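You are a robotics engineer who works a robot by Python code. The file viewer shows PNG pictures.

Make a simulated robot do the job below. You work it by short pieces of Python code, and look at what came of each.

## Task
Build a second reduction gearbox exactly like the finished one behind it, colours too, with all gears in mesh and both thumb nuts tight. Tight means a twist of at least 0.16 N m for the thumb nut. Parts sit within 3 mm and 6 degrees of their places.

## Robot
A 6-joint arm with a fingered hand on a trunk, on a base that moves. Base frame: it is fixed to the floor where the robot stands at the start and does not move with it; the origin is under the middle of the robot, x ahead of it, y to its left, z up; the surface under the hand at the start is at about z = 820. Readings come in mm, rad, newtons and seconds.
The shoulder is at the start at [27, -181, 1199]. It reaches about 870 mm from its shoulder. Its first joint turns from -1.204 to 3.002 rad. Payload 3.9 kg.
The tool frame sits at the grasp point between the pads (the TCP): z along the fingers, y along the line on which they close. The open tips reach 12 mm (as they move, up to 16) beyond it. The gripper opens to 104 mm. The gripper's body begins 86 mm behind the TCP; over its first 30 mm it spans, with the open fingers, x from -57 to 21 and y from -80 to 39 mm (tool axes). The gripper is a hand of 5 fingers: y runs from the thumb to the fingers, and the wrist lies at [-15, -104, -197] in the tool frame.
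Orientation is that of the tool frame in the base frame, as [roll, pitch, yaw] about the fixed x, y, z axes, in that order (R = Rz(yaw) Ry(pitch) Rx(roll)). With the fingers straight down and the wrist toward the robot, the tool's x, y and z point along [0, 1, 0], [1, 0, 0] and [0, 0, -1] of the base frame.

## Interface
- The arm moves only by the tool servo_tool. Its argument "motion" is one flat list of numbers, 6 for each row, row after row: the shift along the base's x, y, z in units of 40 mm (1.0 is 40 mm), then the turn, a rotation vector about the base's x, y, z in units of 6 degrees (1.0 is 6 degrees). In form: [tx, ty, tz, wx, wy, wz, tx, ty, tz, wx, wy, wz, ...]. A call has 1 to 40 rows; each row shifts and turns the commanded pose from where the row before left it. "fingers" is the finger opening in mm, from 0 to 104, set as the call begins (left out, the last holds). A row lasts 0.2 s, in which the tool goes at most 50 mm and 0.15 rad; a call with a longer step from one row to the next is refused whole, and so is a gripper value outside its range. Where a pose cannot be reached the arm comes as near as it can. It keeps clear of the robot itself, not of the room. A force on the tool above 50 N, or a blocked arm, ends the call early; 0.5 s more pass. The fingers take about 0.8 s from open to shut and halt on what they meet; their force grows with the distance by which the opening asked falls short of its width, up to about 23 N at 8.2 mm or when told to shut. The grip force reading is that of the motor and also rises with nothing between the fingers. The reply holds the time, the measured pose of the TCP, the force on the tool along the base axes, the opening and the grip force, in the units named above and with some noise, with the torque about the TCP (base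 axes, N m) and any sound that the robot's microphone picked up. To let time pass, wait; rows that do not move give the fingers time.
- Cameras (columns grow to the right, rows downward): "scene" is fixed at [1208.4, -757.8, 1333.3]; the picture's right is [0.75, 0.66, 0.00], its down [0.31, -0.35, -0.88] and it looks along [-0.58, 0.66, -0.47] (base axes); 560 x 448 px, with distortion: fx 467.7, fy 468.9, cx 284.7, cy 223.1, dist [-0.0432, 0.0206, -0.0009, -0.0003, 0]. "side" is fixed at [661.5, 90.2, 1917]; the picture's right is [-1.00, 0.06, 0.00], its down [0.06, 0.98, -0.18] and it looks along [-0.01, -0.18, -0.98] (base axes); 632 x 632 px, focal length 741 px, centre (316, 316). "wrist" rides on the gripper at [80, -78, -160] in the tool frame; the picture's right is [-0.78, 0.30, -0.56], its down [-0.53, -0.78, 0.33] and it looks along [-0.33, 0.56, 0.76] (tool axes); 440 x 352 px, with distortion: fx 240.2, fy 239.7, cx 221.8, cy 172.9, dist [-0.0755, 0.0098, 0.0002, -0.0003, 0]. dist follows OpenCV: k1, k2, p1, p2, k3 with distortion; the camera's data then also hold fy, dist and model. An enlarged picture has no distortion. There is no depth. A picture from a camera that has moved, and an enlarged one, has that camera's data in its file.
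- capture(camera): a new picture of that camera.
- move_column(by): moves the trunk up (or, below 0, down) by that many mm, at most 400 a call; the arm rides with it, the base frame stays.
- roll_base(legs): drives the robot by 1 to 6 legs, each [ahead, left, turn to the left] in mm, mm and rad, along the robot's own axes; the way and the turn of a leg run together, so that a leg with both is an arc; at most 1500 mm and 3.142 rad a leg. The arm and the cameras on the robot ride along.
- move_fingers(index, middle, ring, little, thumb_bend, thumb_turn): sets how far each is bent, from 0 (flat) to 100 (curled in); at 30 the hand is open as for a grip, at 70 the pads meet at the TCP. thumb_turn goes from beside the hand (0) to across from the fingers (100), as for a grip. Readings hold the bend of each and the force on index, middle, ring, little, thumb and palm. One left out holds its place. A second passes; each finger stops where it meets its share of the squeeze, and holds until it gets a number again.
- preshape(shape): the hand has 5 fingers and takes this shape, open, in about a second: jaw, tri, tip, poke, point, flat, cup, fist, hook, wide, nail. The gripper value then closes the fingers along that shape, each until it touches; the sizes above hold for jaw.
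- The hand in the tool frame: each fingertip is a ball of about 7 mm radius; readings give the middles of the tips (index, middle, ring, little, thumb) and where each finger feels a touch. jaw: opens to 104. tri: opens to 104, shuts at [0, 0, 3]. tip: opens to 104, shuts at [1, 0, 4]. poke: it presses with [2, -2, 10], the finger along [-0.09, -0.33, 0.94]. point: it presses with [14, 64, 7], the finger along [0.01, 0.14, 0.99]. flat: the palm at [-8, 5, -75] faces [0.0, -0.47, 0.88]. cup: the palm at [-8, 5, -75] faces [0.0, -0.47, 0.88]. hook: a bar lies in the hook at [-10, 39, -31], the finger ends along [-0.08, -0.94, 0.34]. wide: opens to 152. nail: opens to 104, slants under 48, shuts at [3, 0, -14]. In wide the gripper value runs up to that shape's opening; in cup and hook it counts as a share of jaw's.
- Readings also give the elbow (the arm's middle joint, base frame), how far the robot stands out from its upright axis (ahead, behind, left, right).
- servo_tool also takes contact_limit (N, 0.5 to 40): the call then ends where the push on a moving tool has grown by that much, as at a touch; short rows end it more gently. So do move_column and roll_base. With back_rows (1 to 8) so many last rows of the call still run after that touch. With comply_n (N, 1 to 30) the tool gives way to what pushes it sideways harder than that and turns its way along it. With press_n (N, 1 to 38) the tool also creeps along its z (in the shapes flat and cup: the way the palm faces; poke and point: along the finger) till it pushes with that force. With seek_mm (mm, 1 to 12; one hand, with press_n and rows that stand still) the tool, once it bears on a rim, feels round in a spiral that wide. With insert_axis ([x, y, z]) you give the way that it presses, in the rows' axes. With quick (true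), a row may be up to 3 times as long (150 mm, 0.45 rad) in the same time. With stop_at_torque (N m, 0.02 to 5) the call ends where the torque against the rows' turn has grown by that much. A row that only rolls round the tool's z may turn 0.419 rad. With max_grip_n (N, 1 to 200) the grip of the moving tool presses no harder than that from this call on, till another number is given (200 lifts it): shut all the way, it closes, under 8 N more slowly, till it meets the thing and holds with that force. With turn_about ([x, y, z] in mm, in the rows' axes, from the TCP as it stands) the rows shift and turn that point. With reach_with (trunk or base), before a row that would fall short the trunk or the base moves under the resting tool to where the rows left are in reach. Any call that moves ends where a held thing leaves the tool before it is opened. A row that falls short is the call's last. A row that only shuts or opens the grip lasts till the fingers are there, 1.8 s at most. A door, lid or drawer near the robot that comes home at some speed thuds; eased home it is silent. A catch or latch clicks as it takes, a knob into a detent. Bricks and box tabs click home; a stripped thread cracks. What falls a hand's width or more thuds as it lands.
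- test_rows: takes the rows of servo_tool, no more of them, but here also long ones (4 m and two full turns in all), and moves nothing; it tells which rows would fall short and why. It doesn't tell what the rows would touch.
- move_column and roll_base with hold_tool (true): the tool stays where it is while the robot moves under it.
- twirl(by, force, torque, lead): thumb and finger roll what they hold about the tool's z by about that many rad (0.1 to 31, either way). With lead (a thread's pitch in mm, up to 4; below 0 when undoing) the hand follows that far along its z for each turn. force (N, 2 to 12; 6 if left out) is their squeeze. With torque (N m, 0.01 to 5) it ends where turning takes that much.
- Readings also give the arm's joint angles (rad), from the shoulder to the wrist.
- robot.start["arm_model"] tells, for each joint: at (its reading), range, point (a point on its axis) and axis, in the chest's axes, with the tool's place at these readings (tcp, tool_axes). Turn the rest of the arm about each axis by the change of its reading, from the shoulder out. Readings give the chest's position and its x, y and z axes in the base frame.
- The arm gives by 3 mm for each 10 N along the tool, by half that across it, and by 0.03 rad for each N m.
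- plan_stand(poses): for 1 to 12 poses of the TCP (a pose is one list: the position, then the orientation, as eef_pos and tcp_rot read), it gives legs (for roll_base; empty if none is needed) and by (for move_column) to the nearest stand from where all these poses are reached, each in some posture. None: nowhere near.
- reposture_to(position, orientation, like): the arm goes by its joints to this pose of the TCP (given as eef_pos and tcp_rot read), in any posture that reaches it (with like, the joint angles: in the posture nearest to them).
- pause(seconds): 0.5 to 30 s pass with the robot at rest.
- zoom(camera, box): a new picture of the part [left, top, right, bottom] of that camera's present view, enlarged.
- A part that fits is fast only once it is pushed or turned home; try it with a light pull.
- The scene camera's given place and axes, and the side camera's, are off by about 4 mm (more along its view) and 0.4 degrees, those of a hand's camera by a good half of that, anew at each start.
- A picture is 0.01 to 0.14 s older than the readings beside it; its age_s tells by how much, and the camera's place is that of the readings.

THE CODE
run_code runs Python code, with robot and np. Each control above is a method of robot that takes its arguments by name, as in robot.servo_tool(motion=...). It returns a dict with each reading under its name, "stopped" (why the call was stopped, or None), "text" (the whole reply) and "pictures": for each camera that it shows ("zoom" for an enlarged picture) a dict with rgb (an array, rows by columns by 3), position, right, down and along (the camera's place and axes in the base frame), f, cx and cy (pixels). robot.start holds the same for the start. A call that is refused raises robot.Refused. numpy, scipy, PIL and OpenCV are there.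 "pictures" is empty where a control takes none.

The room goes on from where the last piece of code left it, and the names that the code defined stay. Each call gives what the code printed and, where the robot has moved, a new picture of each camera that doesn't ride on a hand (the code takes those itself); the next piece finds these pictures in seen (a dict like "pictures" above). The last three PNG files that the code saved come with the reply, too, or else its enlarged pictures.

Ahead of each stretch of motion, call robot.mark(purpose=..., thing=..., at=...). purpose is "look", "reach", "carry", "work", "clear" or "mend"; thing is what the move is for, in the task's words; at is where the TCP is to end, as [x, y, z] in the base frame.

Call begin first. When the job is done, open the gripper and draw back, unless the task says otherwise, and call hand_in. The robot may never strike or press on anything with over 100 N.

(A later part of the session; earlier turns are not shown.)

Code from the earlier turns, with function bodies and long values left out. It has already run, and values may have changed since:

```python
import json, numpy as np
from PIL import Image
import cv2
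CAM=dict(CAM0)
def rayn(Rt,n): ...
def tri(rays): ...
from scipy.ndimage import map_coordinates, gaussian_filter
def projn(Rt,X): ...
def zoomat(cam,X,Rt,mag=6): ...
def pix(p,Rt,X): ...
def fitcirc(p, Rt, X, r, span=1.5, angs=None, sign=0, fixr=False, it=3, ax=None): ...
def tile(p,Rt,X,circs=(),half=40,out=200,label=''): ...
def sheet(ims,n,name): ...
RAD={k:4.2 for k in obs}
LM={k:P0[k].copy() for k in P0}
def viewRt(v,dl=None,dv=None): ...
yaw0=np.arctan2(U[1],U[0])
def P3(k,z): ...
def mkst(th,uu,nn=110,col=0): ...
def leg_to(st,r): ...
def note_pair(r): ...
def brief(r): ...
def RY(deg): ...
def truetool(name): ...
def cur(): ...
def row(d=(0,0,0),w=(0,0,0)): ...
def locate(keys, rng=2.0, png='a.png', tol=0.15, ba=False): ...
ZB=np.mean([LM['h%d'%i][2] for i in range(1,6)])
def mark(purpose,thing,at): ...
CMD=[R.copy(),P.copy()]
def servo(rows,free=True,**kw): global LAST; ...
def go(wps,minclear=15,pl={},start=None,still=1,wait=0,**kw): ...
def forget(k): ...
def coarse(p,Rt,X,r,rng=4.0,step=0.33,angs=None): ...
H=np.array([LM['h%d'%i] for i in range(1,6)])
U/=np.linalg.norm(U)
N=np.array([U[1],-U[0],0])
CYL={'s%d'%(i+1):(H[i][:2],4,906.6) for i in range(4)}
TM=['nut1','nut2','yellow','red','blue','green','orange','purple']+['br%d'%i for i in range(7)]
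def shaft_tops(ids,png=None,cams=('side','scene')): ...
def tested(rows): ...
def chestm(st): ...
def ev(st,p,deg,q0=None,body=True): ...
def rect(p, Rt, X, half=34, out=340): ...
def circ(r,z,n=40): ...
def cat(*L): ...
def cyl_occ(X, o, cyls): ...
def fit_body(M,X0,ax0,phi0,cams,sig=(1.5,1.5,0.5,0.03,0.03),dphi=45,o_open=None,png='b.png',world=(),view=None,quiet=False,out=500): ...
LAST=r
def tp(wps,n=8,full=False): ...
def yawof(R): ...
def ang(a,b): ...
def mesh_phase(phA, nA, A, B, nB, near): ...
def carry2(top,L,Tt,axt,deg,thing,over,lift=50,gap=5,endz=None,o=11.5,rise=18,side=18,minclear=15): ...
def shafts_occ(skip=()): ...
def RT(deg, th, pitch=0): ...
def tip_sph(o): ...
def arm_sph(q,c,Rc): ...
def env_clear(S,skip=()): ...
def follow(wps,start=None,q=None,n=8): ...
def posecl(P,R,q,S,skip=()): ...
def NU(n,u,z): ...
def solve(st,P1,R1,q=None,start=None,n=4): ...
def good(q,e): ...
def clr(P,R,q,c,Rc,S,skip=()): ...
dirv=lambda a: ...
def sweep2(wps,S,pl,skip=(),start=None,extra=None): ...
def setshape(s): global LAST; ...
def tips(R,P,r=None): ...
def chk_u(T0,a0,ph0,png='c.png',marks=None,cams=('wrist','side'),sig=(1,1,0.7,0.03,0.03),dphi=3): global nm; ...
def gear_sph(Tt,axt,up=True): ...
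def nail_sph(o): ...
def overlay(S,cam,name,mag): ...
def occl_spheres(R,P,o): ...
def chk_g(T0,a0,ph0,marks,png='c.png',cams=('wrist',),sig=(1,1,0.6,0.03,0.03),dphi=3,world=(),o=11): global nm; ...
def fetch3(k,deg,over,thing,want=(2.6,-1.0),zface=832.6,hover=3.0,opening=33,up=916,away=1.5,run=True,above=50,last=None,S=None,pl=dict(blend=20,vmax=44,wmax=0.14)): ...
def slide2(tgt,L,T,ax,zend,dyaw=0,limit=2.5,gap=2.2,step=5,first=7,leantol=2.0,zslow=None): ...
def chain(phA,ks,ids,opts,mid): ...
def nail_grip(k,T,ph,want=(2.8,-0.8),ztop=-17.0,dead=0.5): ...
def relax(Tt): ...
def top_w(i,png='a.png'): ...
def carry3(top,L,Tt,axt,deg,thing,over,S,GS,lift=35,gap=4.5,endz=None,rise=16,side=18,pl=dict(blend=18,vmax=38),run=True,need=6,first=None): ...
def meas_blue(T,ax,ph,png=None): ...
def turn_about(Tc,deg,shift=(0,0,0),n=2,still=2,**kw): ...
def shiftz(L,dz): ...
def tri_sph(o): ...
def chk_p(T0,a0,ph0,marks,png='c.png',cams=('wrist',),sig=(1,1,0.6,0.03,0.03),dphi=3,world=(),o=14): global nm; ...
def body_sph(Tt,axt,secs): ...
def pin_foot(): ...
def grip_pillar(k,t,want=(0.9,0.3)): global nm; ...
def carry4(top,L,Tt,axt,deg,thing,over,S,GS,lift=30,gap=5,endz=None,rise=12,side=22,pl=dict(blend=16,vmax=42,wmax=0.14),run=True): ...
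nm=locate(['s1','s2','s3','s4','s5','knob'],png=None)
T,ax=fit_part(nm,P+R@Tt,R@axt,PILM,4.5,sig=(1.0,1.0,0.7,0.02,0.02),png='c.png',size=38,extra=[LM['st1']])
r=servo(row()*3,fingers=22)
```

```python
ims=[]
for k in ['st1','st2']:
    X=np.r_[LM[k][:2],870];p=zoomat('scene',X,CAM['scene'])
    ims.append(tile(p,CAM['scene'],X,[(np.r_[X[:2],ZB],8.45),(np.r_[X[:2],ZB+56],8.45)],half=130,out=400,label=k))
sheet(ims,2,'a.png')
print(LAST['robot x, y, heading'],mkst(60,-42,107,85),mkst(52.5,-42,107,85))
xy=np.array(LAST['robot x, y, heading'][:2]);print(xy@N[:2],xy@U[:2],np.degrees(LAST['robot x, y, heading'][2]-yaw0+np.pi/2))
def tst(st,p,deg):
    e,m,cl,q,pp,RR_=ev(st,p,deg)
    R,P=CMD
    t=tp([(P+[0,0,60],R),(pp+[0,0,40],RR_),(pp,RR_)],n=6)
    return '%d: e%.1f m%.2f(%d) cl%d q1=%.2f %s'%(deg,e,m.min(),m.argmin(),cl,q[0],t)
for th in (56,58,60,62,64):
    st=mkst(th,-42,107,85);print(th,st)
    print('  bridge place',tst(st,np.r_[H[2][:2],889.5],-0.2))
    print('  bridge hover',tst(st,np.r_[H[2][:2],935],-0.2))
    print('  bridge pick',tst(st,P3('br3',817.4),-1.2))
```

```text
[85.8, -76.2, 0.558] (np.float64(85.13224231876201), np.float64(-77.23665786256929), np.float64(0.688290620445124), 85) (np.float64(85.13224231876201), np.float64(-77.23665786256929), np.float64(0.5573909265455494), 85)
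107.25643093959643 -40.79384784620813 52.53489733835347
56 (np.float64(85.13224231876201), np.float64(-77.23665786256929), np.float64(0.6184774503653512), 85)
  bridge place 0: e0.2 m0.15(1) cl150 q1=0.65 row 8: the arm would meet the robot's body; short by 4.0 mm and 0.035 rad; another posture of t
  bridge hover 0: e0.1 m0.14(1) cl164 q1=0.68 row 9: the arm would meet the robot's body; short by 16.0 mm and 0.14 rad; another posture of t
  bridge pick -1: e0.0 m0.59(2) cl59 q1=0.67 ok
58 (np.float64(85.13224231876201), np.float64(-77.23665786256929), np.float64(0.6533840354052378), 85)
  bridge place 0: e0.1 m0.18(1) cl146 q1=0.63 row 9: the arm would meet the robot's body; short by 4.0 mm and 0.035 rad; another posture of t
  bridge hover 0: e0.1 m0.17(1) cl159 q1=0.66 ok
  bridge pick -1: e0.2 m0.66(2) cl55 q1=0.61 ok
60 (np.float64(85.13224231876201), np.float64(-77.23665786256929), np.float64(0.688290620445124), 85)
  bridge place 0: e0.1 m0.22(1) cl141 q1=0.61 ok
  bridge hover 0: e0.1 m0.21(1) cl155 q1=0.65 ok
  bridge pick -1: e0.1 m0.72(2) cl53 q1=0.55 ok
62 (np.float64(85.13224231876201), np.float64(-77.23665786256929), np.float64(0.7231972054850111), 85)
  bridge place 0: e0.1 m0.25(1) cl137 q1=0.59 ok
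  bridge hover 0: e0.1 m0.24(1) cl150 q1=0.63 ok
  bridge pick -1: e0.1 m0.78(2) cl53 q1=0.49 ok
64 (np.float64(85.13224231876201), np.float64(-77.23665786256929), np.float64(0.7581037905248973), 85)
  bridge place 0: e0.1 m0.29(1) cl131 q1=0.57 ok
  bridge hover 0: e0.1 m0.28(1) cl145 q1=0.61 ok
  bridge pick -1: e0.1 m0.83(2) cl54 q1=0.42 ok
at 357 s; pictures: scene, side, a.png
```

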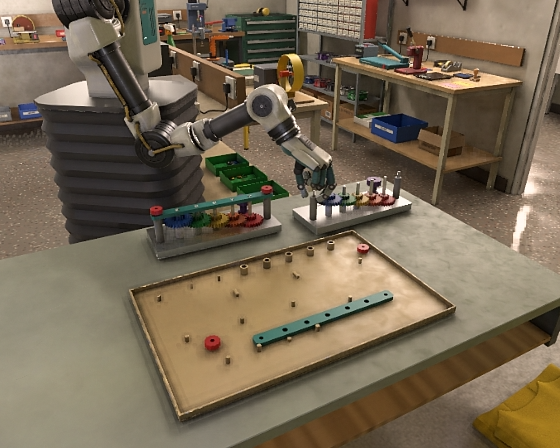

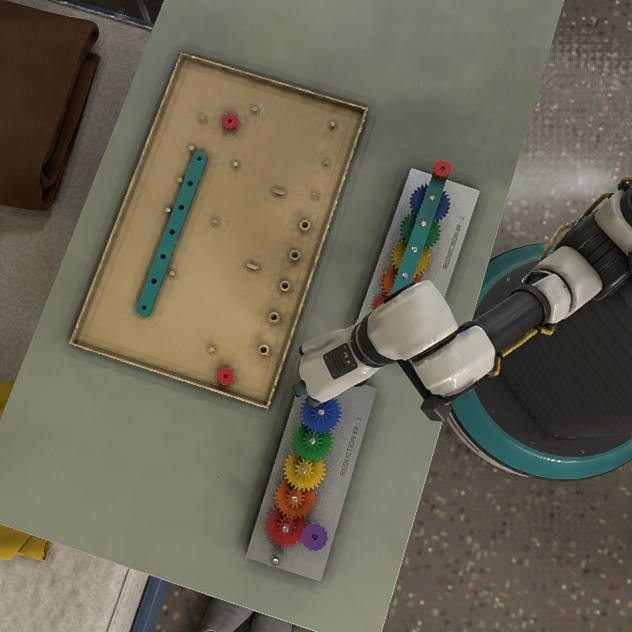

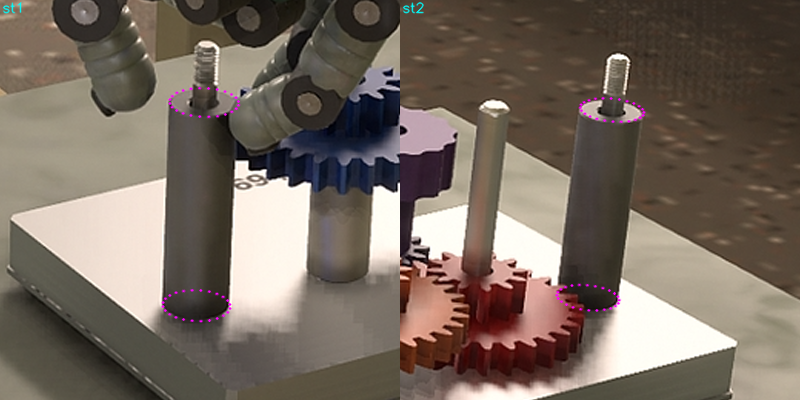

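```python
p=robot.zoom(camera='side',box=[400,200,632,500])['pictures']['zoom'];Image.fromarray(p['rgb']).save('a.png')
p=robot.zoom(camera='scene',box=[0,60,280,284])['pictures']['zoom'];Image.fromarray(p['rgb']).save('b.png')
for st in (mkst(61,-42,107,85),mkst(62,-42,100,85),mkst(60,-25,103,85)):
    print(st)
    print('  bridge place',tst(st,np.r_[H[2][:2],889.5],-0.2),'|',tst(st,np.r_[H[2][:2],889.5],-4))
    print('  bridge hover',tst(st,np.r_[H[2][:2],935],-0.2))
    print('  bridge pick',tst(st,P3('br3',817.4),-1.2))
    for d in (-45,-30,-15,0): print('  nut1',tst(st,P3('nut1',817.4),d))
    for d in (0,20,40): print('  nut2',tst(st,P3('nut2',817.4),d))
    for k in ('st1','st2'):
        for d in (20,40,60,80): print('  ',k,tst(st,P3(k,905),d))
```

```text
(np.float64(85.13224231876201), np.float64(-77.23665786256929), np.float64(0.7057439129650676), 85)
  bridge place 0: e0.1 m0.23(1) cl139 q1=0.60 ok | -4: e0.1 m0.23(1) cl142 q1=0.62 ok
  bridge hover 0: e0.1 m0.22(1) cl152 q1=0.64 ok
  bridge pick -1: e0.1 m0.75(2) cl53 q1=0.52 ok
  nut1 -45: e0.1 m0.66(4) cl66 q1=0.07 ok
  nut1 -30: e0.1 m0.83(4) cl88 q1=-0.09 ok
  nut1 -15: e0.0 m0.91(0) cl101 q1=-0.24 row 11: the arm can't take that pose from this posture; short by 8.0 mm and 0.017 rad; another 
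  nut1 0: e0.0 m0.78(0) cl115 q1=-0.37 row 11: the arm can't take that pose from this posture; short by 79.0 mm and 0.122 rad; another
  nut2 0: e0.0 m0.58(1) cl27 q1=0.59 ok
  nut2 20: e0.2 m0.63(1) cl25 q1=0.51 ok
  nut2 40: e0.2 m0.71(1) cl22 q1=0.47 ok
   st1 20: e0.0 m0.40(1) cl100 q1=0.23 ok
   st1 40: e0.0 m0.52(1) cl90 q1=0.18 ok
   st1 60: e0.0 m0.57(4) cl64 q1=0.15 ok
   st1 80: e0.0 m0.60(4) cl51 q1=0.17 ok
   st2 20: e0.1 m0.22(1) cl187 q1=0.98 ok
   st2 40: e0.0 m0.25(1) cl164 q1=0.88 ok
   st2 60: e0.0 m0.31(1) cl149 q1=0.86 ok
   st2 80: e0.0 m0.37(1) cl145 q1=0.91 ok
(np.float64(78.58780676980658), np.float64(-74.75263625526222), np.float64(0.7231972054850111), 85)
  bridge place 0: e0.1 m0.26(1) cl138 q1=0.60 ok | -4: e0.1 m0.26(1) cl141 q1=0.62 ok
  bridge hover 0: e0.1 m0.26(1) cl151 q1=0.64 ok
  bridge pick -1: e0.2 m0.71(2) cl56 q1=0.53 ok
  nut1 -45: e0.1 m0.68(4) cl68 q1=0.07 ok
  nut1 -30: e0.0 m0.85(4) cl89 q1=-0.10 ok
  nut1 -15: e0.0 m0.90(0) cl102 q1=-0.26 row 11: the arm can't take that pose from this posture; short by 49.0 mm and 0.105 rad; another
  nut1 0: e0.0 m0.77(0) cl115 q1=-0.38 row 10: the arm can't take that pose from this posture; short by 13.0 mm and 0.017 rad; another
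  nut2 0: e0.0 m0.60(1) cl28 q1=0.59 ok
  nut2 20: e0.0 m0.66(1) cl26 q1=0.50 ok
  nut2 40: e0.0 m0.74(1) cl24 q1=0.47 ok
   st1 20: e0.0 m0.45(1) cl98 q1=0.22 ok
   st1 40: e0.0 m0.54(4) cl86 q1=0.17 ok
   st1 60: e0.0 m0.58(2) cl62 q1=0.14 ok
   st1 80: e0.0 m0.60(2) cl53 q1=0.15 ok
   st2 20: e0.1 m0.24(1) cl188 q1=0.98 ok
   st2 40: e0.0 m0.28(1) cl164 q1=0.88 ok
   st2 60: e0.0 m0.34(1) cl149 q1=0.86 ok
   st2 80: e0.0 m0.40(1) cl146 q1=0.91 ok
(np.float64(87.42518876567608), np.float64(-59.92358775378777), np.float64(0.688290620445124), 85)
  bridge place 0: e0.1 m0.23(1) cl140 q1=0.57 ok | -4: e0.1 m0.23(1) cl143 q1=0.59 ok
  bridge hover 0: e0.1 m0.22(1) cl153 q1=0.61 ok
  bridge pick -1: e0.1 m0.75(2) cl53 q1=0.51 ok
  nut1 -45: e0.1 m0.69(4) cl64 q1=0.08 ok
  nut1 -30: e0.2 m0.85(4) cl86 q1=-0.09 ok
  nut1 -15: e0.0 m0.92(0) cl99 q1=-0.23 row 11: the arm can't take that pose from this posture; short by 12.0 mm and 0.017 rad; another
  nut1 0: e0.0 m0.80(0) cl113 q1=-0.36 row 11: the arm can't take that pose from this posture; short by 92.0 mm and 0.14 rad; another 
  nut2 0: e0.0 m0.58(1) cl26 q1=0.56 ok
  nut2 20: e0.2 m0.64(1) cl24 q1=0.48 ok
  nut2 40: e0.2 m0.72(1) cl22 q1=0.45 ok
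   st1 20: e0.0 m0.42(1) cl99 q1=0.20 ok
   st1 40: e0.0 m0.53(4) cl90 q1=0.15 ok
   st1 60: e0.0 m0.55(2) cl64 q1=0.13 ok
   st1 80: e0.0 m0.58(2) cl53 q1=0.14 ok
   st2 20: e0.0 m0.21(1) cl183 q1=0.91 ok
   st2 40: e0.2 m0.25(1) cl162 q1=0.83 ok
   st2 60: e0.1 m0.31(1) cl146 q1=0.81 ok
   st2 80: e0.0 m0.37(1) cl140 q1=0.87 ok
at 357 s; pictures: scene, side, a.png, b.png
```

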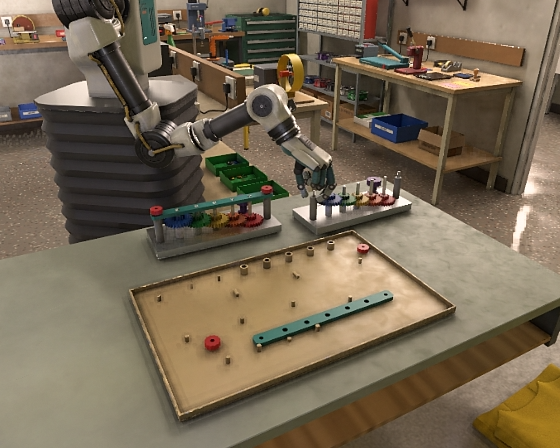

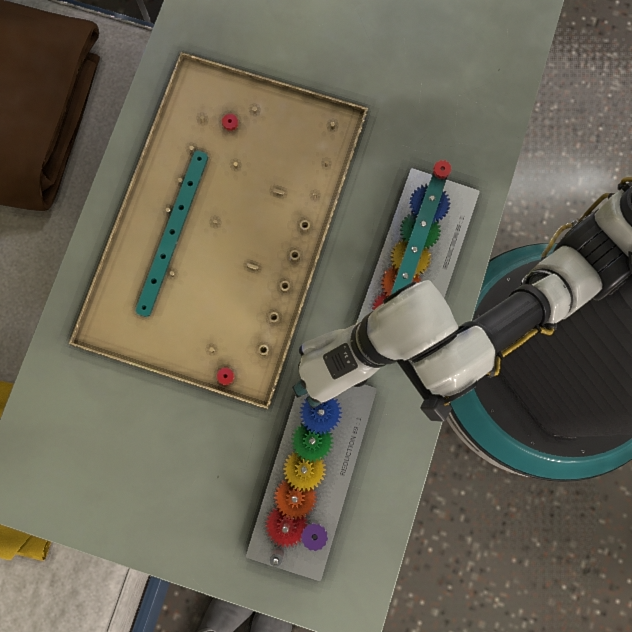

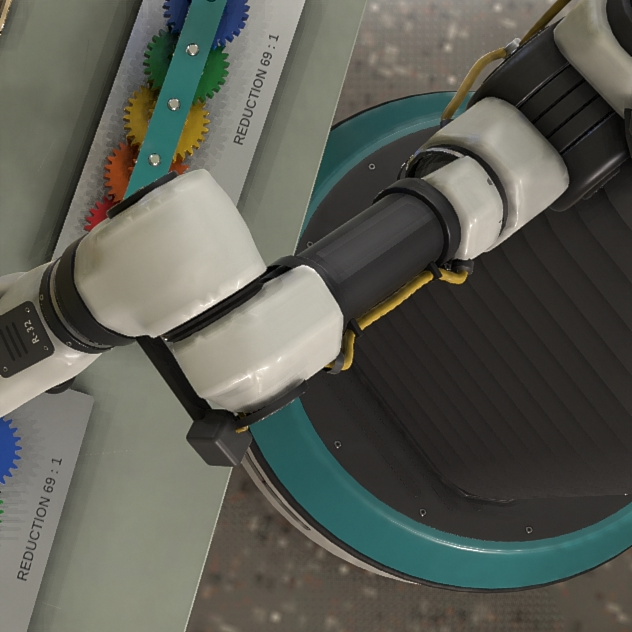

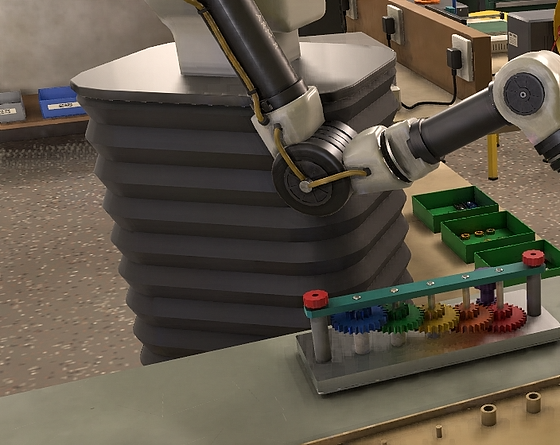

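```python
CYL['pl1']=(LM['st1'][:2],8.5,ZB+56)
R,P=CMD
wps=[(P+[0.5,-0.5,60],R)]
sweep2(wps,tri_sph(11),dict(blend=10,vmax=24,wmax=0.14),skip=['pl1'])
mark('clear','pillar',P+[0,0,60])
r=servo(tested(row([0.3,-0.3,10])+row([0.2,-0.2,16])+row([0,0,20])+row([0,0,14])))
st=mkst(61,-42,107,85);leg=leg_to(st,r);print(leg)
mark('reach','bridge',P3('br3',817.4))
r=robot.roll_base(legs=[[0,0,leg[2]]]);LAST=r;brief(r);note_pair(r);CMD[0],CMD[1]=cur();print(r['text'])
```

```text
5 hand (4.5, 'pblue', 4, 0) arm (111.2, 'model', 14, 0) qmin [ 0.29 -0.1   1.8  -0.21 -1.6   0.11] qmax [ 0.37 -0.09  1.89 -0.2  -1.43  0.14] dq 0.06 every row is in reach
t 358.4 stop None pos [635.5, 9.2, 959.7] F [0.2, -0.7, 0.1] T [0.0, -0.02, 0.03] gap 22.1 grip 0.1 ff [0.0, 0.0, 0.1, 0.1, 0.0, 0.0]
    ["joints allow a turn about the tool's z of: [0.175, -1.571]"]
    meas-cmd [ 0.13  0.88 -0.33] [ 0.96  0.27 -1.06]
[-1.1521853461713953, -0.4424903683984259, 0.1477439129650675]
t 359.3 stop None pos [617.9, 91.7, 959.7] F [-0.3, -0.2, 0.3] T [-0.03, 0.01, 0.02] gap 22.1 grip 0.1 ff [0.0, 0.1, 0.1, 0.0, 0.0, 0.0]
clock: 359.3
eef_pos: [617.9, 91.7, 959.7]
tcp_rot: [3.14, 0.006, 2.092]
ft_force: [-0.3, -0.2, 0.3]
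ft_torque: [-0.03, 0.01, 0.02]
finger_gap: 22.1
grasp_force: 0.1
shape: tri
bend: [61.0, 62.0, 95.0, 96.0, 61.0, 100.0]
finger forces: [0.0, 0.1, 0.1, 0.0, 0.0, 0.0]
fingertips: [[8.3, 18.2, 4.9], [-9.4, 18.1, 4.3], [-24.7, -6.8, -56.3], [-36.0, -8.0, -62.5], [0.0, -18.6, 3.3]]
joint angles: [0.372, -0.115, 0.0, 1.885, -0.229, -1.599, 0.11]
elbow: [297.5, -83.4, 988.6]
trunk travel left (down, up): [-389.0, 68.0]
robot x, y, heading: [86.0, -78.0, 0.71]
stands out: [569.0, 312.0, 284.0, 294.0]
chest position: [66.4, -94.1, 1285.6]
chest axes: [[0.7582, 0.6519, -0.0151], [-0.6519, 0.7583, 0.0014], [0.0124, 0.0088, 0.9999]]
at 359 s; pictures: scene, side
```

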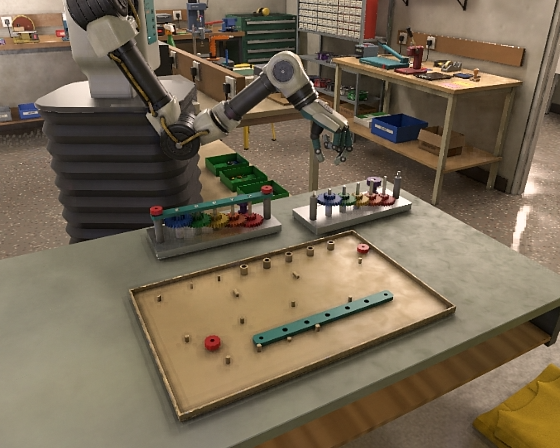

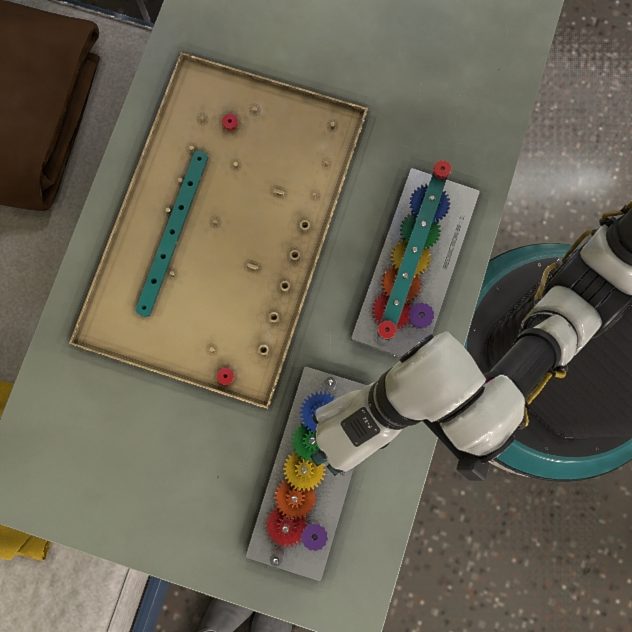

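```python
p=robot.zoom(camera='side',box=[90,140,270,330])['pictures']['zoom'];a=p['rgb']
p=robot.zoom(camera='side',box=[330,155,510,345])['pictures']['zoom'];b=p['rgb']
Image.fromarray(np.hstack([a,b])).save('a.png')
p=robot.zoom(camera='scene',box=[240,265,410,375])['pictures']['zoom'];a=p['rgb']
p=robot.zoom(camera='scene',box=[135,160,295,270])['pictures']['zoom'];b=p['rgb']
Image.fromarray(np.vstack([a,b])).save('b.png')
shaft_tops([2,3,4,5],png='c.png')
```

```text
shaft 2 top off [ 0.31 -0.07] z tri 906.6
shaft 3 top off [-0.36  0.23] z tri 906.6
shaft 4 top off [ 0.07 -0.16] z tri 906.5
shaft 5 top off [ 0.3  -0.12] z tri 906.6
at 359 s; pictures: a.png, b.png, c.png
```

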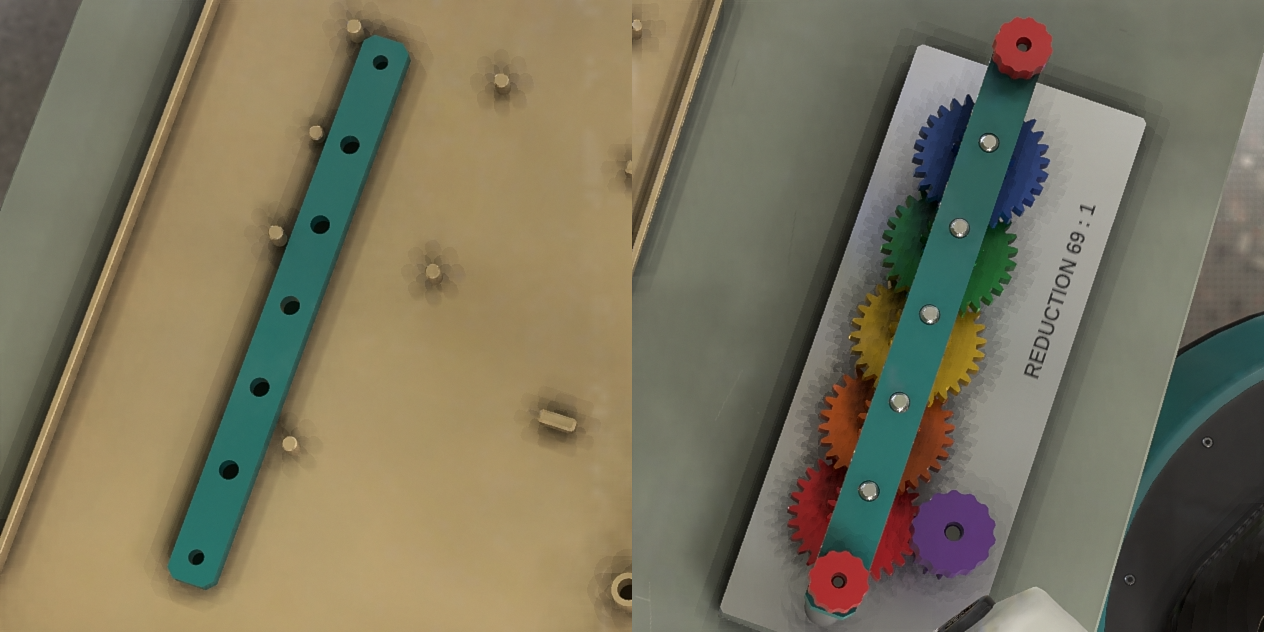

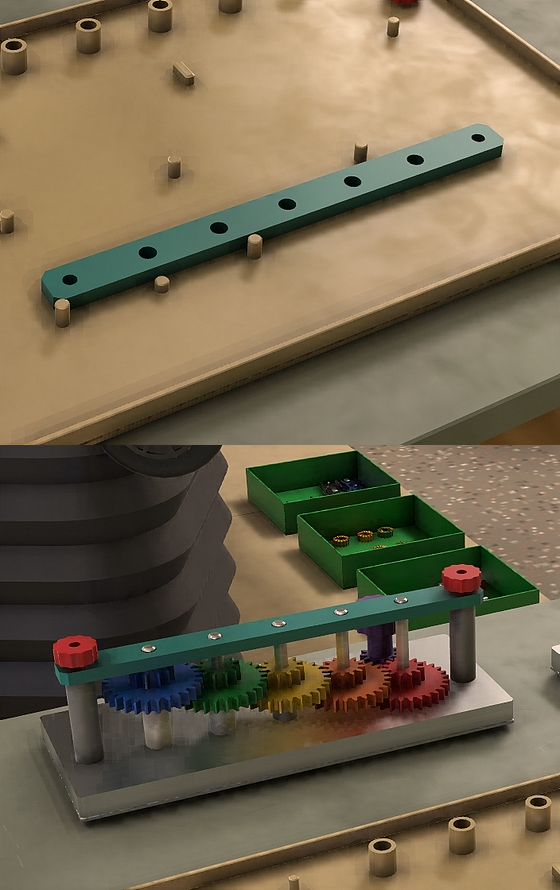

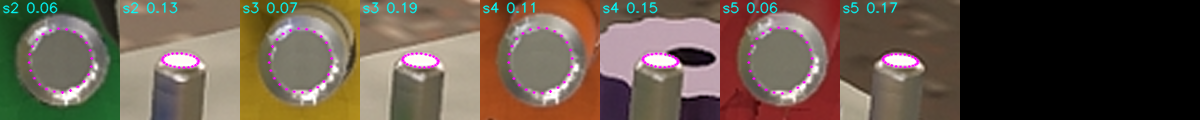

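```python
ims=[]
for k in ['br0','br3','br6']:
    X=LM[k];p=zoomat('side',X,CAM['side']);im=rect(p,CAM['side'],X,half=20,out=400)
    ims.append(im)
    Xn,r_,e=fitcirc(p,CAM['side'],X,3.6 if k!='br3' else 4.5,span=0.45,fixr=False);print(k,Xn-X,r_,e)
ub=(LM['br6']-LM['br0']);Lb=np.linalg.norm(ub);ub/=Lb;nb=np.array([ub[1],-ub[0],0]);print(Lb,ub,np.degrees(np.arctan2(nb[1],nb[0]))+20.56,np.linalg.norm(LM['st2']-LM['st1']))
# across profile
for k,du in [('br3',15),('br3',-15),('br6',-15),('br0',15)]:
    X=LM[k]+du*ub;p=zoomat('side',X,CAM['side']);s=np.linspace(-16,16,321)
    prof=0
    for t in np.linspace(-4,4,9):
        uv=pix(p,CAM['side'],X+t*ub+s[:,None]*nb);prof=prof+np.stack([map_coordinates(p['rgb'][...,c].astype(float),[uv[:,1],uv[:,0]],order=1) for c in range(3)],-1)/9
    g=np.linalg.norm(np.gradient(prof,axis=0),axis=1)
    from scipy.signal import find_peaks
    pk,_=find_peaks(g,height=0.6);print(k,du,[(round(s[i],2),round(g[i],1)) for i in pk])
for k,sg in [('br0',-1),('br6',1)]:
    X=LM[k];p=zoomat('side',X,CAM['side']);s=np.linspace(5,18,131);prof=0
    for t in np.linspace(-3,3,7):
        uv=pix(p,CAM['side'],X+t*nb+sg*s[:,None]*ub);prof=prof+np.stack([map_coordinates(p['rgb'][...,c].astype(float),[uv[:,1],uv[:,0]],order=1) for c in range(3)],-1)/7
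    g=np.linalg.norm(np.gradient(prof,axis=0),axis=1);pk,_=find_peaks(g,height=0.6);print(k,[(round(s[i],2),round(g[i],1)) for i in pk])
sheet(ims,3,'a.png')
```

```text
br0 [-0.09  0.06  0.  ] 3.6048891864206523 0.035682698396995595
br3 [0.06 0.03 0.  ] 4.4976425881700814 0.035936771005478985
br6 [ 0.1  -0.03  0.  ] 3.6053965269358206 0.020553013132573288
245.6317294100796 [ 0.37  0.93 -0.  ] -1.1533139955801737 245.7251669177911
br3 15 [(np.float64(-15.8), np.float64(1.2)), (np.float64(-14.9), np.float64(2.9)), (np.float64(-14.4), np.float64(2.6)), (np.float64(-13.1), np.float64(9.7)), (np.float64(-11.8), np.float64(2.4)), (np.float64(-11.0), np.float64(3.7)), (np.float64(11.0), np.float64(19.1)), (np.float64(12.3), np.float64(0.8)), (np.float64(13.2), np.float64(6.9)), (np.float64(13.6), np.float64(7.3)), (np.float64(14.3), np.float64(0.7)), (np.float64(15.2), np.float64(1.0))]
br3 -15 [(np.float64(-14.9), np.float64(2.6)), (np.float64(-14.4), np.float64(2.2)), (np.float64(-13.1), np.float64(7.4)), (np.float64(-12.7), np.float64(3.0)), (np.float64(-12.1), np.float64(2.4)), (np.float64(-11.0), np.float64(4.0)), (np.float64(11.0), np.float64(20.3)), (np.float64(12.5), np.float64(0.9)), (np.float64(13.2), np.float64(5.4)), (np.float64(13.5), np.float64(5.5)), (np.float64(14.5), np.float64(0.8)), (np.float64(14.9), np.float64(1.1)), (np.float64(15.3), np.float64(0.9)), (np.float64(15.9), np.float64(0.9))]
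br6 -15 [(np.float64(-15.9), np.float64(0.9)), (np.float64(-14.9), np.float64(3.0)), (np.float64(-14.4), np.float64(2.6)), (np.float64(-13.1), np.float64(11.8)), (np.float64(-12.1), np.float64(2.4)), (np.float64(-10.9), np.float64(3.9)), (np.float64(11.1), np.float64(21.0)), (np.float64(12.4), np.float64(0.9)), (np.float64(13.2), np.float64(7.5)), (np.float64(13.6), np.float64(6.7)), (np.float64(14.3), np.float64(1.1)), (np.float64(14.9), np.float64(1.0)), (np.float64(15.4), np.float64(1.2))]
br0 15 [(np.float64(-15.6), np.float64(1.8)), (np.float64(-15.1), np.float64(2.9)), (np.float64(-13.3), np.float64(8.3)), (np.float64(-12.8), np.float64(2.9)), (np.float64(-12.3), np.float64(2.5)), (np.float64(-11.9), np.float64(2.5)), (np.float64(-11.1), np.float64(5.9)), (np.float64(10.9), np.float64(18.1)), (np.float64(12.2), np.float64(1.0)), (np.float64(13.1), np.float64(6.2)), (np.float64(13.5), np.float64(6.8)), (np.float64(14.2), np.float64(0.9)), (np.float64(14.7), np.float64(0.8)), (np.float64(15.2), np.float64(1.0)), (np.float64(15.8), np.float64(1.1))]
br0 [(np.float64(12.0), np.float64(9.9)), (np.float64(13.2), np.float64(0.9)), (np.float64(13.8), np.float64(4.8)), (np.float64(14.9), np.float64(3.6)), (np.float64(16.6), np.float64(0.7)), (np.float64(17.7), np.float64(4.6))]
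br6 [(np.float64(12.1), np.float64(8.1)), (np.float64(12.8), np.float64(4.1)), (np.float64(13.6), np.float64(1.2)), (np.float64(14.4), np.float64(3.3)), (np.float64(15.2), np.float64(2.3)), (np.float64(16.0), np.float64(0.8))]
at 359 s; pictures: a.png
```

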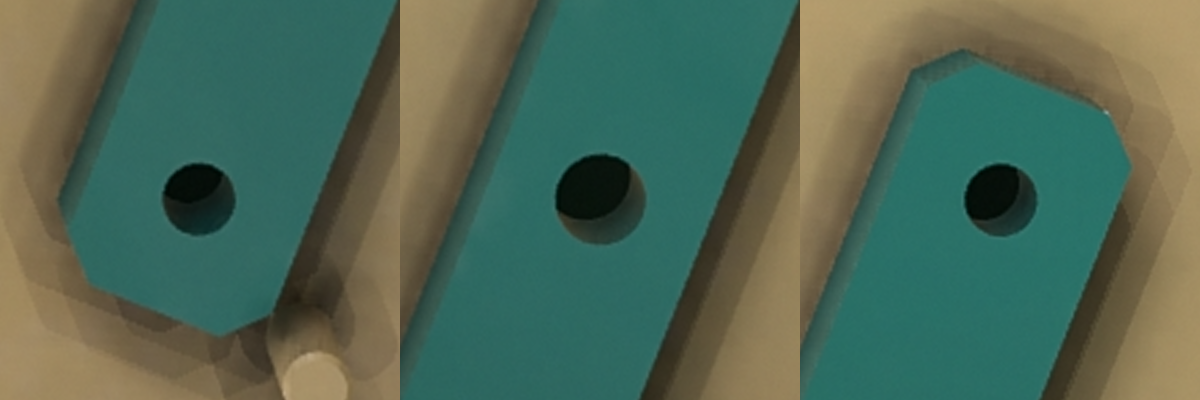

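```python
setshape('nail');HS=nail_sph;CMD[0],CMD[1]=cur()
R,P=CMD;Rg=RY(-1.15);want=(2.6,-1.0);G=P3('br3',824.6-7.2+4.0)-Rg@np.array([want[0],want[1],0])
pl=dict(blend=25,vmax=44,wmax=0.14)
wps=[(np.array([790,-130,935]),RY(12)),(G+[0,0,45],Rg),(G,Rg)]
BB=['bb%d'%i for i in range(25)]
sweep2(wps,nail_sph(16.5),pl,skip=BB);sweep2(wps,nail_sph(24),pl,skip=BB);print(G,yawof(R))
```

```text
t 360.2 stop None pos [617.8, 91.4, 959.0] F [0.7, 0.3, 0.2] T [0.01, 0.0, 0.01] gap 94.3 grip 0.1 ff [0.0, 0.0, 0.1, 0.0, 0.0, 0.0]
[[-0.3, 55.0, 3.9], [-9.3, -4.3, -43.1], [-24.7, -6.8, -56.3], [-36.0, -8.0, -62.5], [-0.6, -58.1, 1.8]]
15 hand (7.4, 'pg5', 19, 14) arm (52.9, 'model', 13, 6) qmin [ 0.33 -0.09  0.83 -0.2  -1.59  0.13] qmax [ 0.5   0.65  1.88  0.12 -0.96  0.88] dq 0.18 every row is in reach
15 hand (7.4, 'pg5', 19, 14) arm (52.9, 'model', 13, 6) qmin [ 0.33 -0.09  0.83 -0.2  -1.59  0.13] qmax [ 0.5   0.65  1.88  0.12 -0.96  0.88] dq 0.18 every row is in reach
[ 859.85 -245.04  821.4 ] 50.365608183213
at 361 s; pictures: scene, side
```

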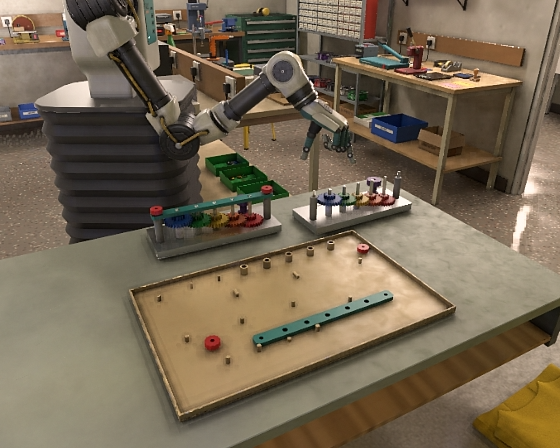

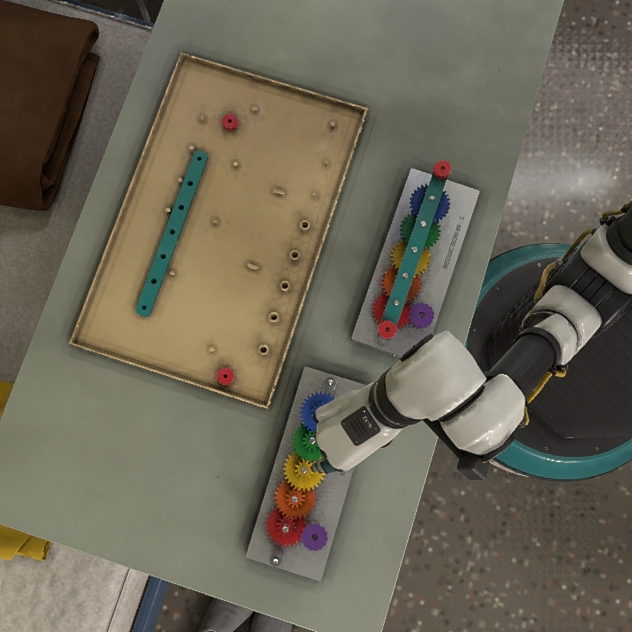

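```python
mark('reach','bridge',G-[0,0,4])
r=go(wps,pl=pl,wait=0,still=2,fingers=33,minclear=10);print(r['fingertips'])
print(TM)
nm=locate(TM,rng=3.0);forget(0)
R,P=truetool(nm);print('true',P,'meas',cur()[1],yawof(R),np.degrees(R[:2,2]))
print('br3 in tool',R.T@(LM['br3']-P))
ti,tt=tips(R,P);print('tips rel br3 (along, across, z)',[( (t-LM['br3'])@ub,(t-LM['br3'])@nb,t[2]) for t in (ti,tt)])
w=robot.capture(camera='wrist')['pictures']['wrist'];Image.fromarray(cv2.resize(w['rgb'],None,fx=2,fy=2,interpolation=cv2.INTER_CUBIC)).save('b.png')
p=zoomat('scene',LM['br3'],CAM['scene']);Image.fromarray(p['rgb']).save('c.png')
```

```text
t 364.6 stop None pos [859.3, -242.8, 820.7] F [-0.2, -0.1, -0.7] T [0.05, 0.0, -0.02] gap 32.8 grip 0.1 ff [0.0, 0.0, 0.0, 0.1, 0.1, 0.0]
    ['mean force: [-0.05, -0.04, 0.25]', "joints allow a turn about the tool's z of: [0.524, -1.047]"]
    meas-cmd [-0.18  1.98 -1.14] [ 1.91  0.35 -0.19]
   rows 17 margin 0.32 clear 53 off [-0.18  1.98 -1.14] [ 1.91  0.35 -0.19]
[[2.6, 24.2, -13.3], [-9.1, -4.2, -46.4], [-24.7, -6.8, -56.3], [-36.7, -8.3, -62.2], [1.5, -23.9, -15.0]]
['nut1', 'nut2', 'br0', 'br1', 'br2', 'br3', 'br4', 'br5', 'br6']
   view w125 ['br3', 'br4', 'br5', 'br6'] d [ 1.05  0.32 -0.87  0.39  0.38 -2.03] res mm 0.05
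true [ 859.45 -243.94  821.05] meas [ 859.67 -243.06  820.26] -1.145511269502066 [-0.07  0.09]
br3 in tool [  1.74  -0.24 -11.61]
tips rel br3 (along, across, z) [(np.float64(0.8634854623176189), np.float64(24.44296125599367), np.float64(834.3089768527)), (np.float64(-0.24166311940099083), np.float64(-23.65409276049207), np.float64(836.0872434372986))]
at 365 s; pictures: scene, side, a.png, b.png, c.png
```

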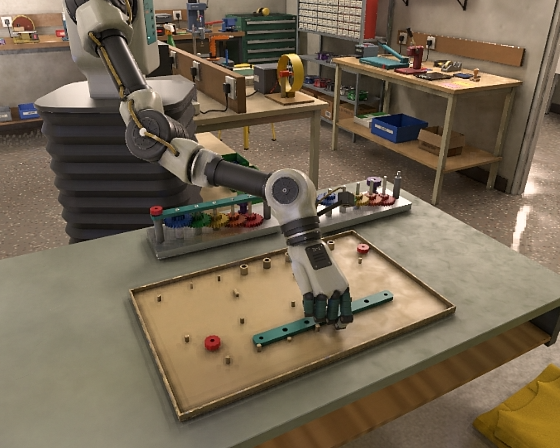

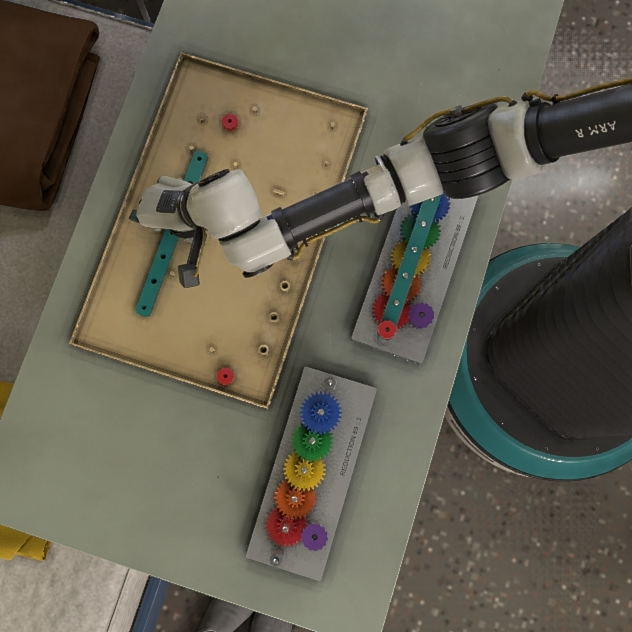

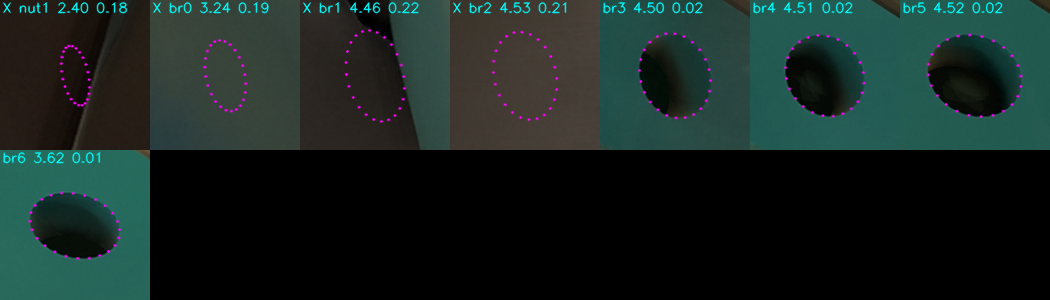

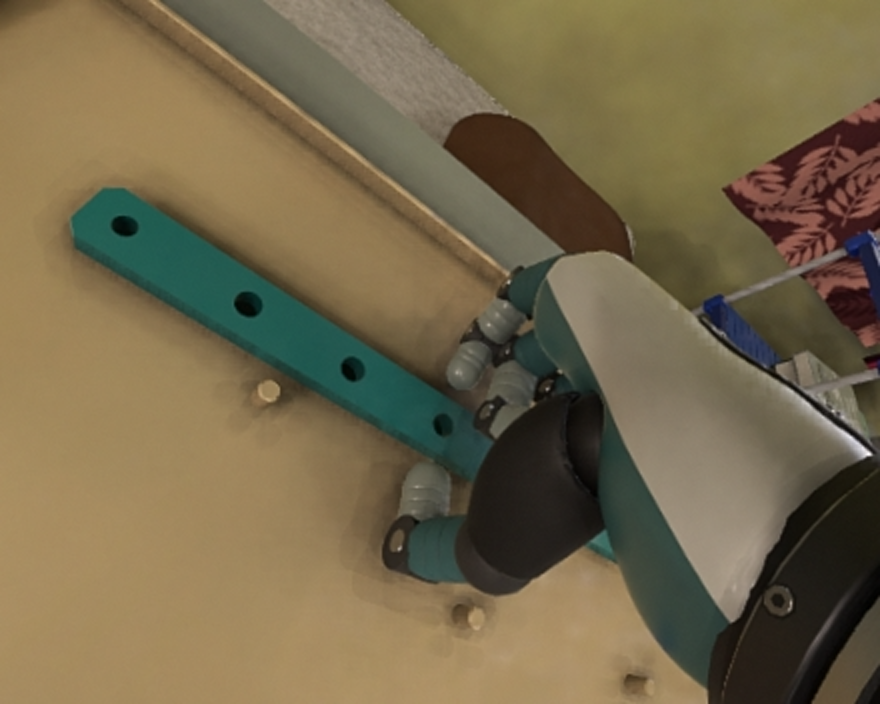

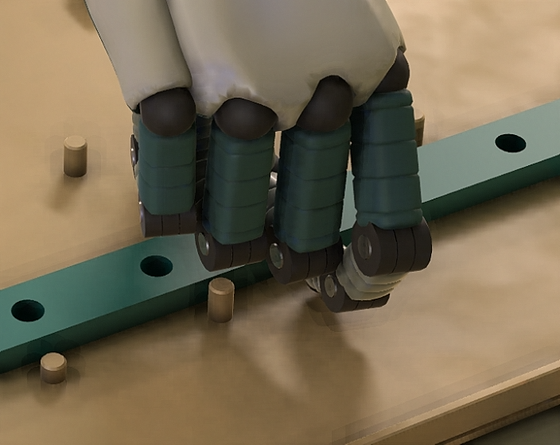

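```python
shaft_tops([1,2,3,4,5])
for k in ['st1','st2']:
    X=LM[k];p=zoomat('side',X,CAM['side']);print(k,RAD.get(k),fitcirc(p,CAM['side'],X,RAD[k],span=0.4,fixr=False),X)
mark('reach','bridge',G-[0,0,4])
r=servo(row()*5,press_n=2.5);print(r['fingertips'],r.get('touch'))
r=servo(row()*6,press_n=2.5,fingers=0,max_grip_n=6);print(r['fingertips'],r.get('touch'))
w=robot.capture(camera='wrist')['pictures']['wrist'];Image.fromarray(cv2.resize(w['rgb'],None,fx=2,fy=2,interpolation=cv2.INTER_CUBIC)).save('b.png')
p=zoomat('scene',LM['br3'],CAM['scene']);Image.fromarray(p['rgb']).save('c.png')
```

```text
shaft 1 top off [ 0.27 -0.14] z tri 906.6
shaft 2 top off [ 0.29 -0.09] z tri 906.6
shaft 3 top off [-0.39  0.29] z tri 906.6
shaft 4 top off [ 0.09 -0.17] z tri 906.5
shaft 5 top off [ 0.24 -0.05] z tri 906.6
st1 2.0 (array([637.93,   6.86, 912.23]), np.float64(1.9818958578580261), 0.04767752705467206) [637.94   6.89 912.23]
st2 2.0 (array([725.09, 236.69, 912.13]), np.float64(1.9755940298686485), 0.030162373242438933) [725.09 236.65 912.13]
t 365.9 stop None pos [861.1, -242.8, 816.3] F [-0.6, -0.1, 2.1] T [-0.02, -0.03, 0.01] gap 33.2 grip 0.1 ff [2.1, 0.0, 0.0, 0.0, 0.4, 0.1]
    ['mean force: [-0.14, 0.1, 0.61]', 'touch: [[6.5, 19.4, -7.4], -, -, -, [1.5, -24.2, -7.5]]', "joints allow a turn about the tool's z of: [0.524, -1.047]"]
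[[1.9, 22.8, -14.0], [-9.1, -4.2, -46.4], [-24.7, -6.8, -56.3], [-36.7, -8.3, -62.2], [1.5, -23.9, -15.0]] [[6.5, 19.4, -7.4], None, None, None, [1.5, -24.2, -7.5]]
t 367.6 stop None pos [859.3, -242.3, 816.2] F [-0.1, -0.5, 2.1] T [-0.03, -0.03, -0.02] gap 18.6 grip 5.1 ff [6.5, 0.1, 0.0, 0.1, 5.8, 0.0]
    ['mean force: [0.24, -0.43, 2.63]', 'touch: [[2.7, 11.8, -11.4], -, -, -, [2.3, -11.9, -13.7]]', "joints allow a turn about the tool's z of: [0.524, -1.047]"]
[[2.8, 16.1, -13.7], [-8.6, -4.0, -54.7], [-25.2, -6.0, -62.2], [-36.4, -7.1, -68.0], [3.0, -16.8, -15.0]] [[2.7, 11.8, -11.4], None, None, None, [2.3, -11.9, -13.7]]
at 368 s; pictures: scene, side, b.png, c.png
```

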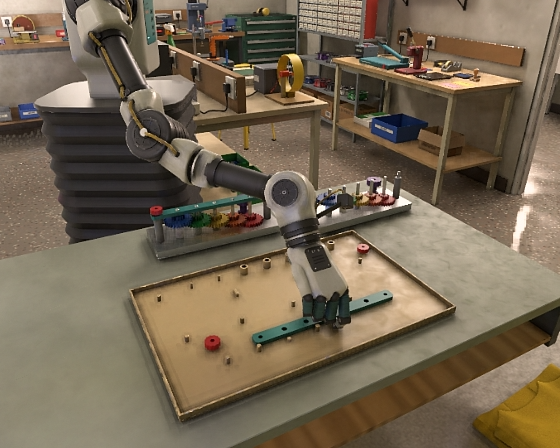

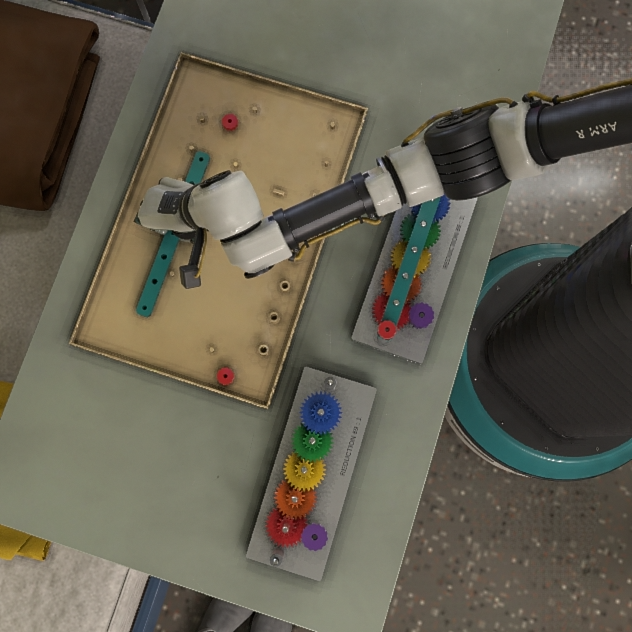

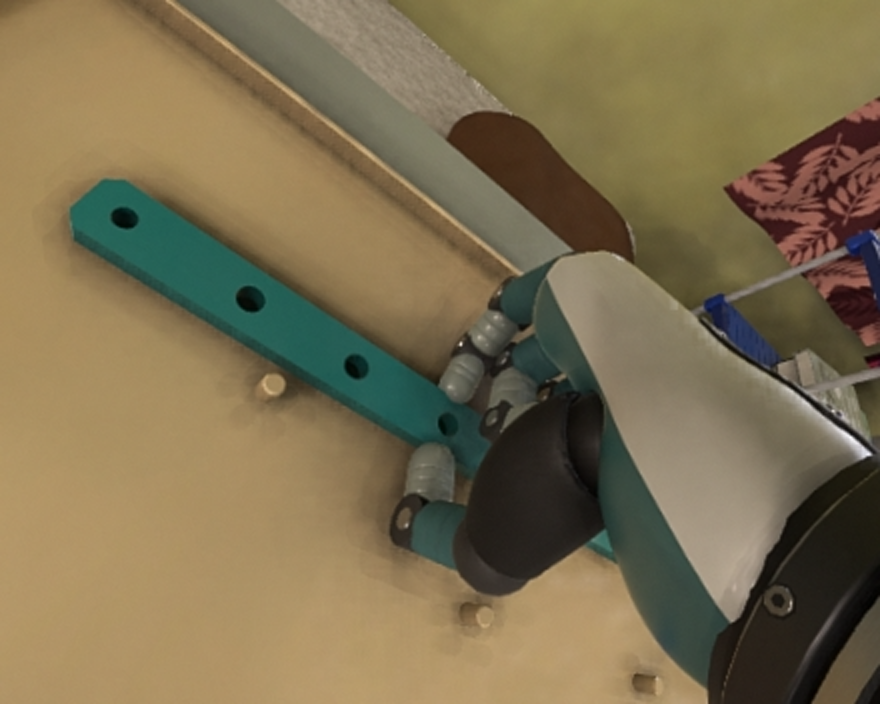

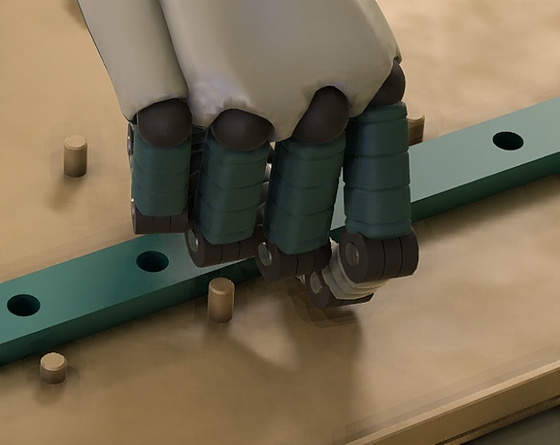

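```python
def hole3(X0,r_,rng=4.0,cams=('side','scene'),lab=''):
    ry=[];ims=[];es=[]
    X0=np.array(X0,float)
    for cam in cams:
        Rt=CAM[cam] if cam!='wrist' else viewRt(nm)
        p=zoomat(cam,X0,Rt);Xc=coarse(p,Rt,X0,r_,rng*(1 if cam=='side' else 1.8));X,rr,e=fitcirc(p,Rt,Xc,r_,span=0.45,fixr=True);ry.append(rayn(Rt,projn(Rt,X)[0]));es.append(round(e,2))
        ims.append(tile(p,Rt,X,[(X,r_)],half=70 if cam=='side' else 60,out=240,label='%s %s %.2f'%(lab,cam,e)))
        if cam=='side': X0=X
    t=tri(ry);return t[0],t[1],ims
def bridge_ends(A0,A6,rng=4.0,png='a.png'):
    a,ea,i1=hole3(A0,3.6,rng,lab='0');b,eb,i2=hole3(A6,3.6,rng,lab='6');sheet(i1+i2,4,png)
    d=b-a;print('ends',a,b,'len %.2f yaw %.2f slope %.2f'%(np.linalg.norm(d),np.degrees(np.arctan2(-d[0],d[1]))+20.56,np.degrees(d[2]/245.7)),'mid',(a+b)/2,ea,eb)
    return a,b
B0,B6=bridge_ends(LM['br0'],LM['br6'])
mark('carry','bridge',np.r_[H[2][:2],889.5])
r=servo(row([0,0,8])*2+row()*2);print(r['fingertips'],r.get('touch'))
B0,B6=bridge_ends(B0+[0,0,15],B6+[0,0,15],png='b.png')
```

```text
ends [ 811.76 -355.25  832.6 ] [ 904.61 -127.84  832.67] len 245.63 yaw -1.65 slope 0.02 mid [ 858.18 -241.55  832.63] [np.float64(0.0024446928900004024), np.float64(0.0024446928901149085)] [np.float64(0.028338979390403442), np.float64(0.028338979390619464)]
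t 368.7 stop None pos [860.1, -244.1, 831.7] F [0.4, -1.1, 0.7] T [-0.02, 0.01, 0.02] gap 18.3 grip 6.2 ff [4.5, 0.0, 0.0, 0.0, 4.6, 0.0]
    ['mean force: [-0.39, 0.07, -0.41]', 'touch: [[2.5, 11.0, -11.5], -, -, -, [1.8, -11.4, -14.0]]', "joints allow a turn about the tool's z of: [0.698, -1.047]"]
    meas-cmd [ 1.03 -1.66 -0.5 ] [-1.69  0.92 -0.3 ]
[[2.8, 16.1, -13.7], [-9.7, -3.2, -58.5], [-25.1, -5.8, -65.8], [-36.5, -5.2, -70.2], [3.0, -16.8, -15.0]] [[2.5, 11.0, -11.5], None, None, None, [1.8, -11.4, -14.0]]
ends [ 814.01 -356.3   847.25] [ 904.4  -127.93  846.4 ] len 245.61 yaw -1.03 slope -0.20 mid [ 859.21 -242.12  846.83] [np.float64(0.0002113877895271459), np.float64(0.0002113877892565226)] [np.float64(0.004386800413122411), np.float64(0.00438680041307683)]
at 369 s; pictures: scene, side, a.png, b.png
```

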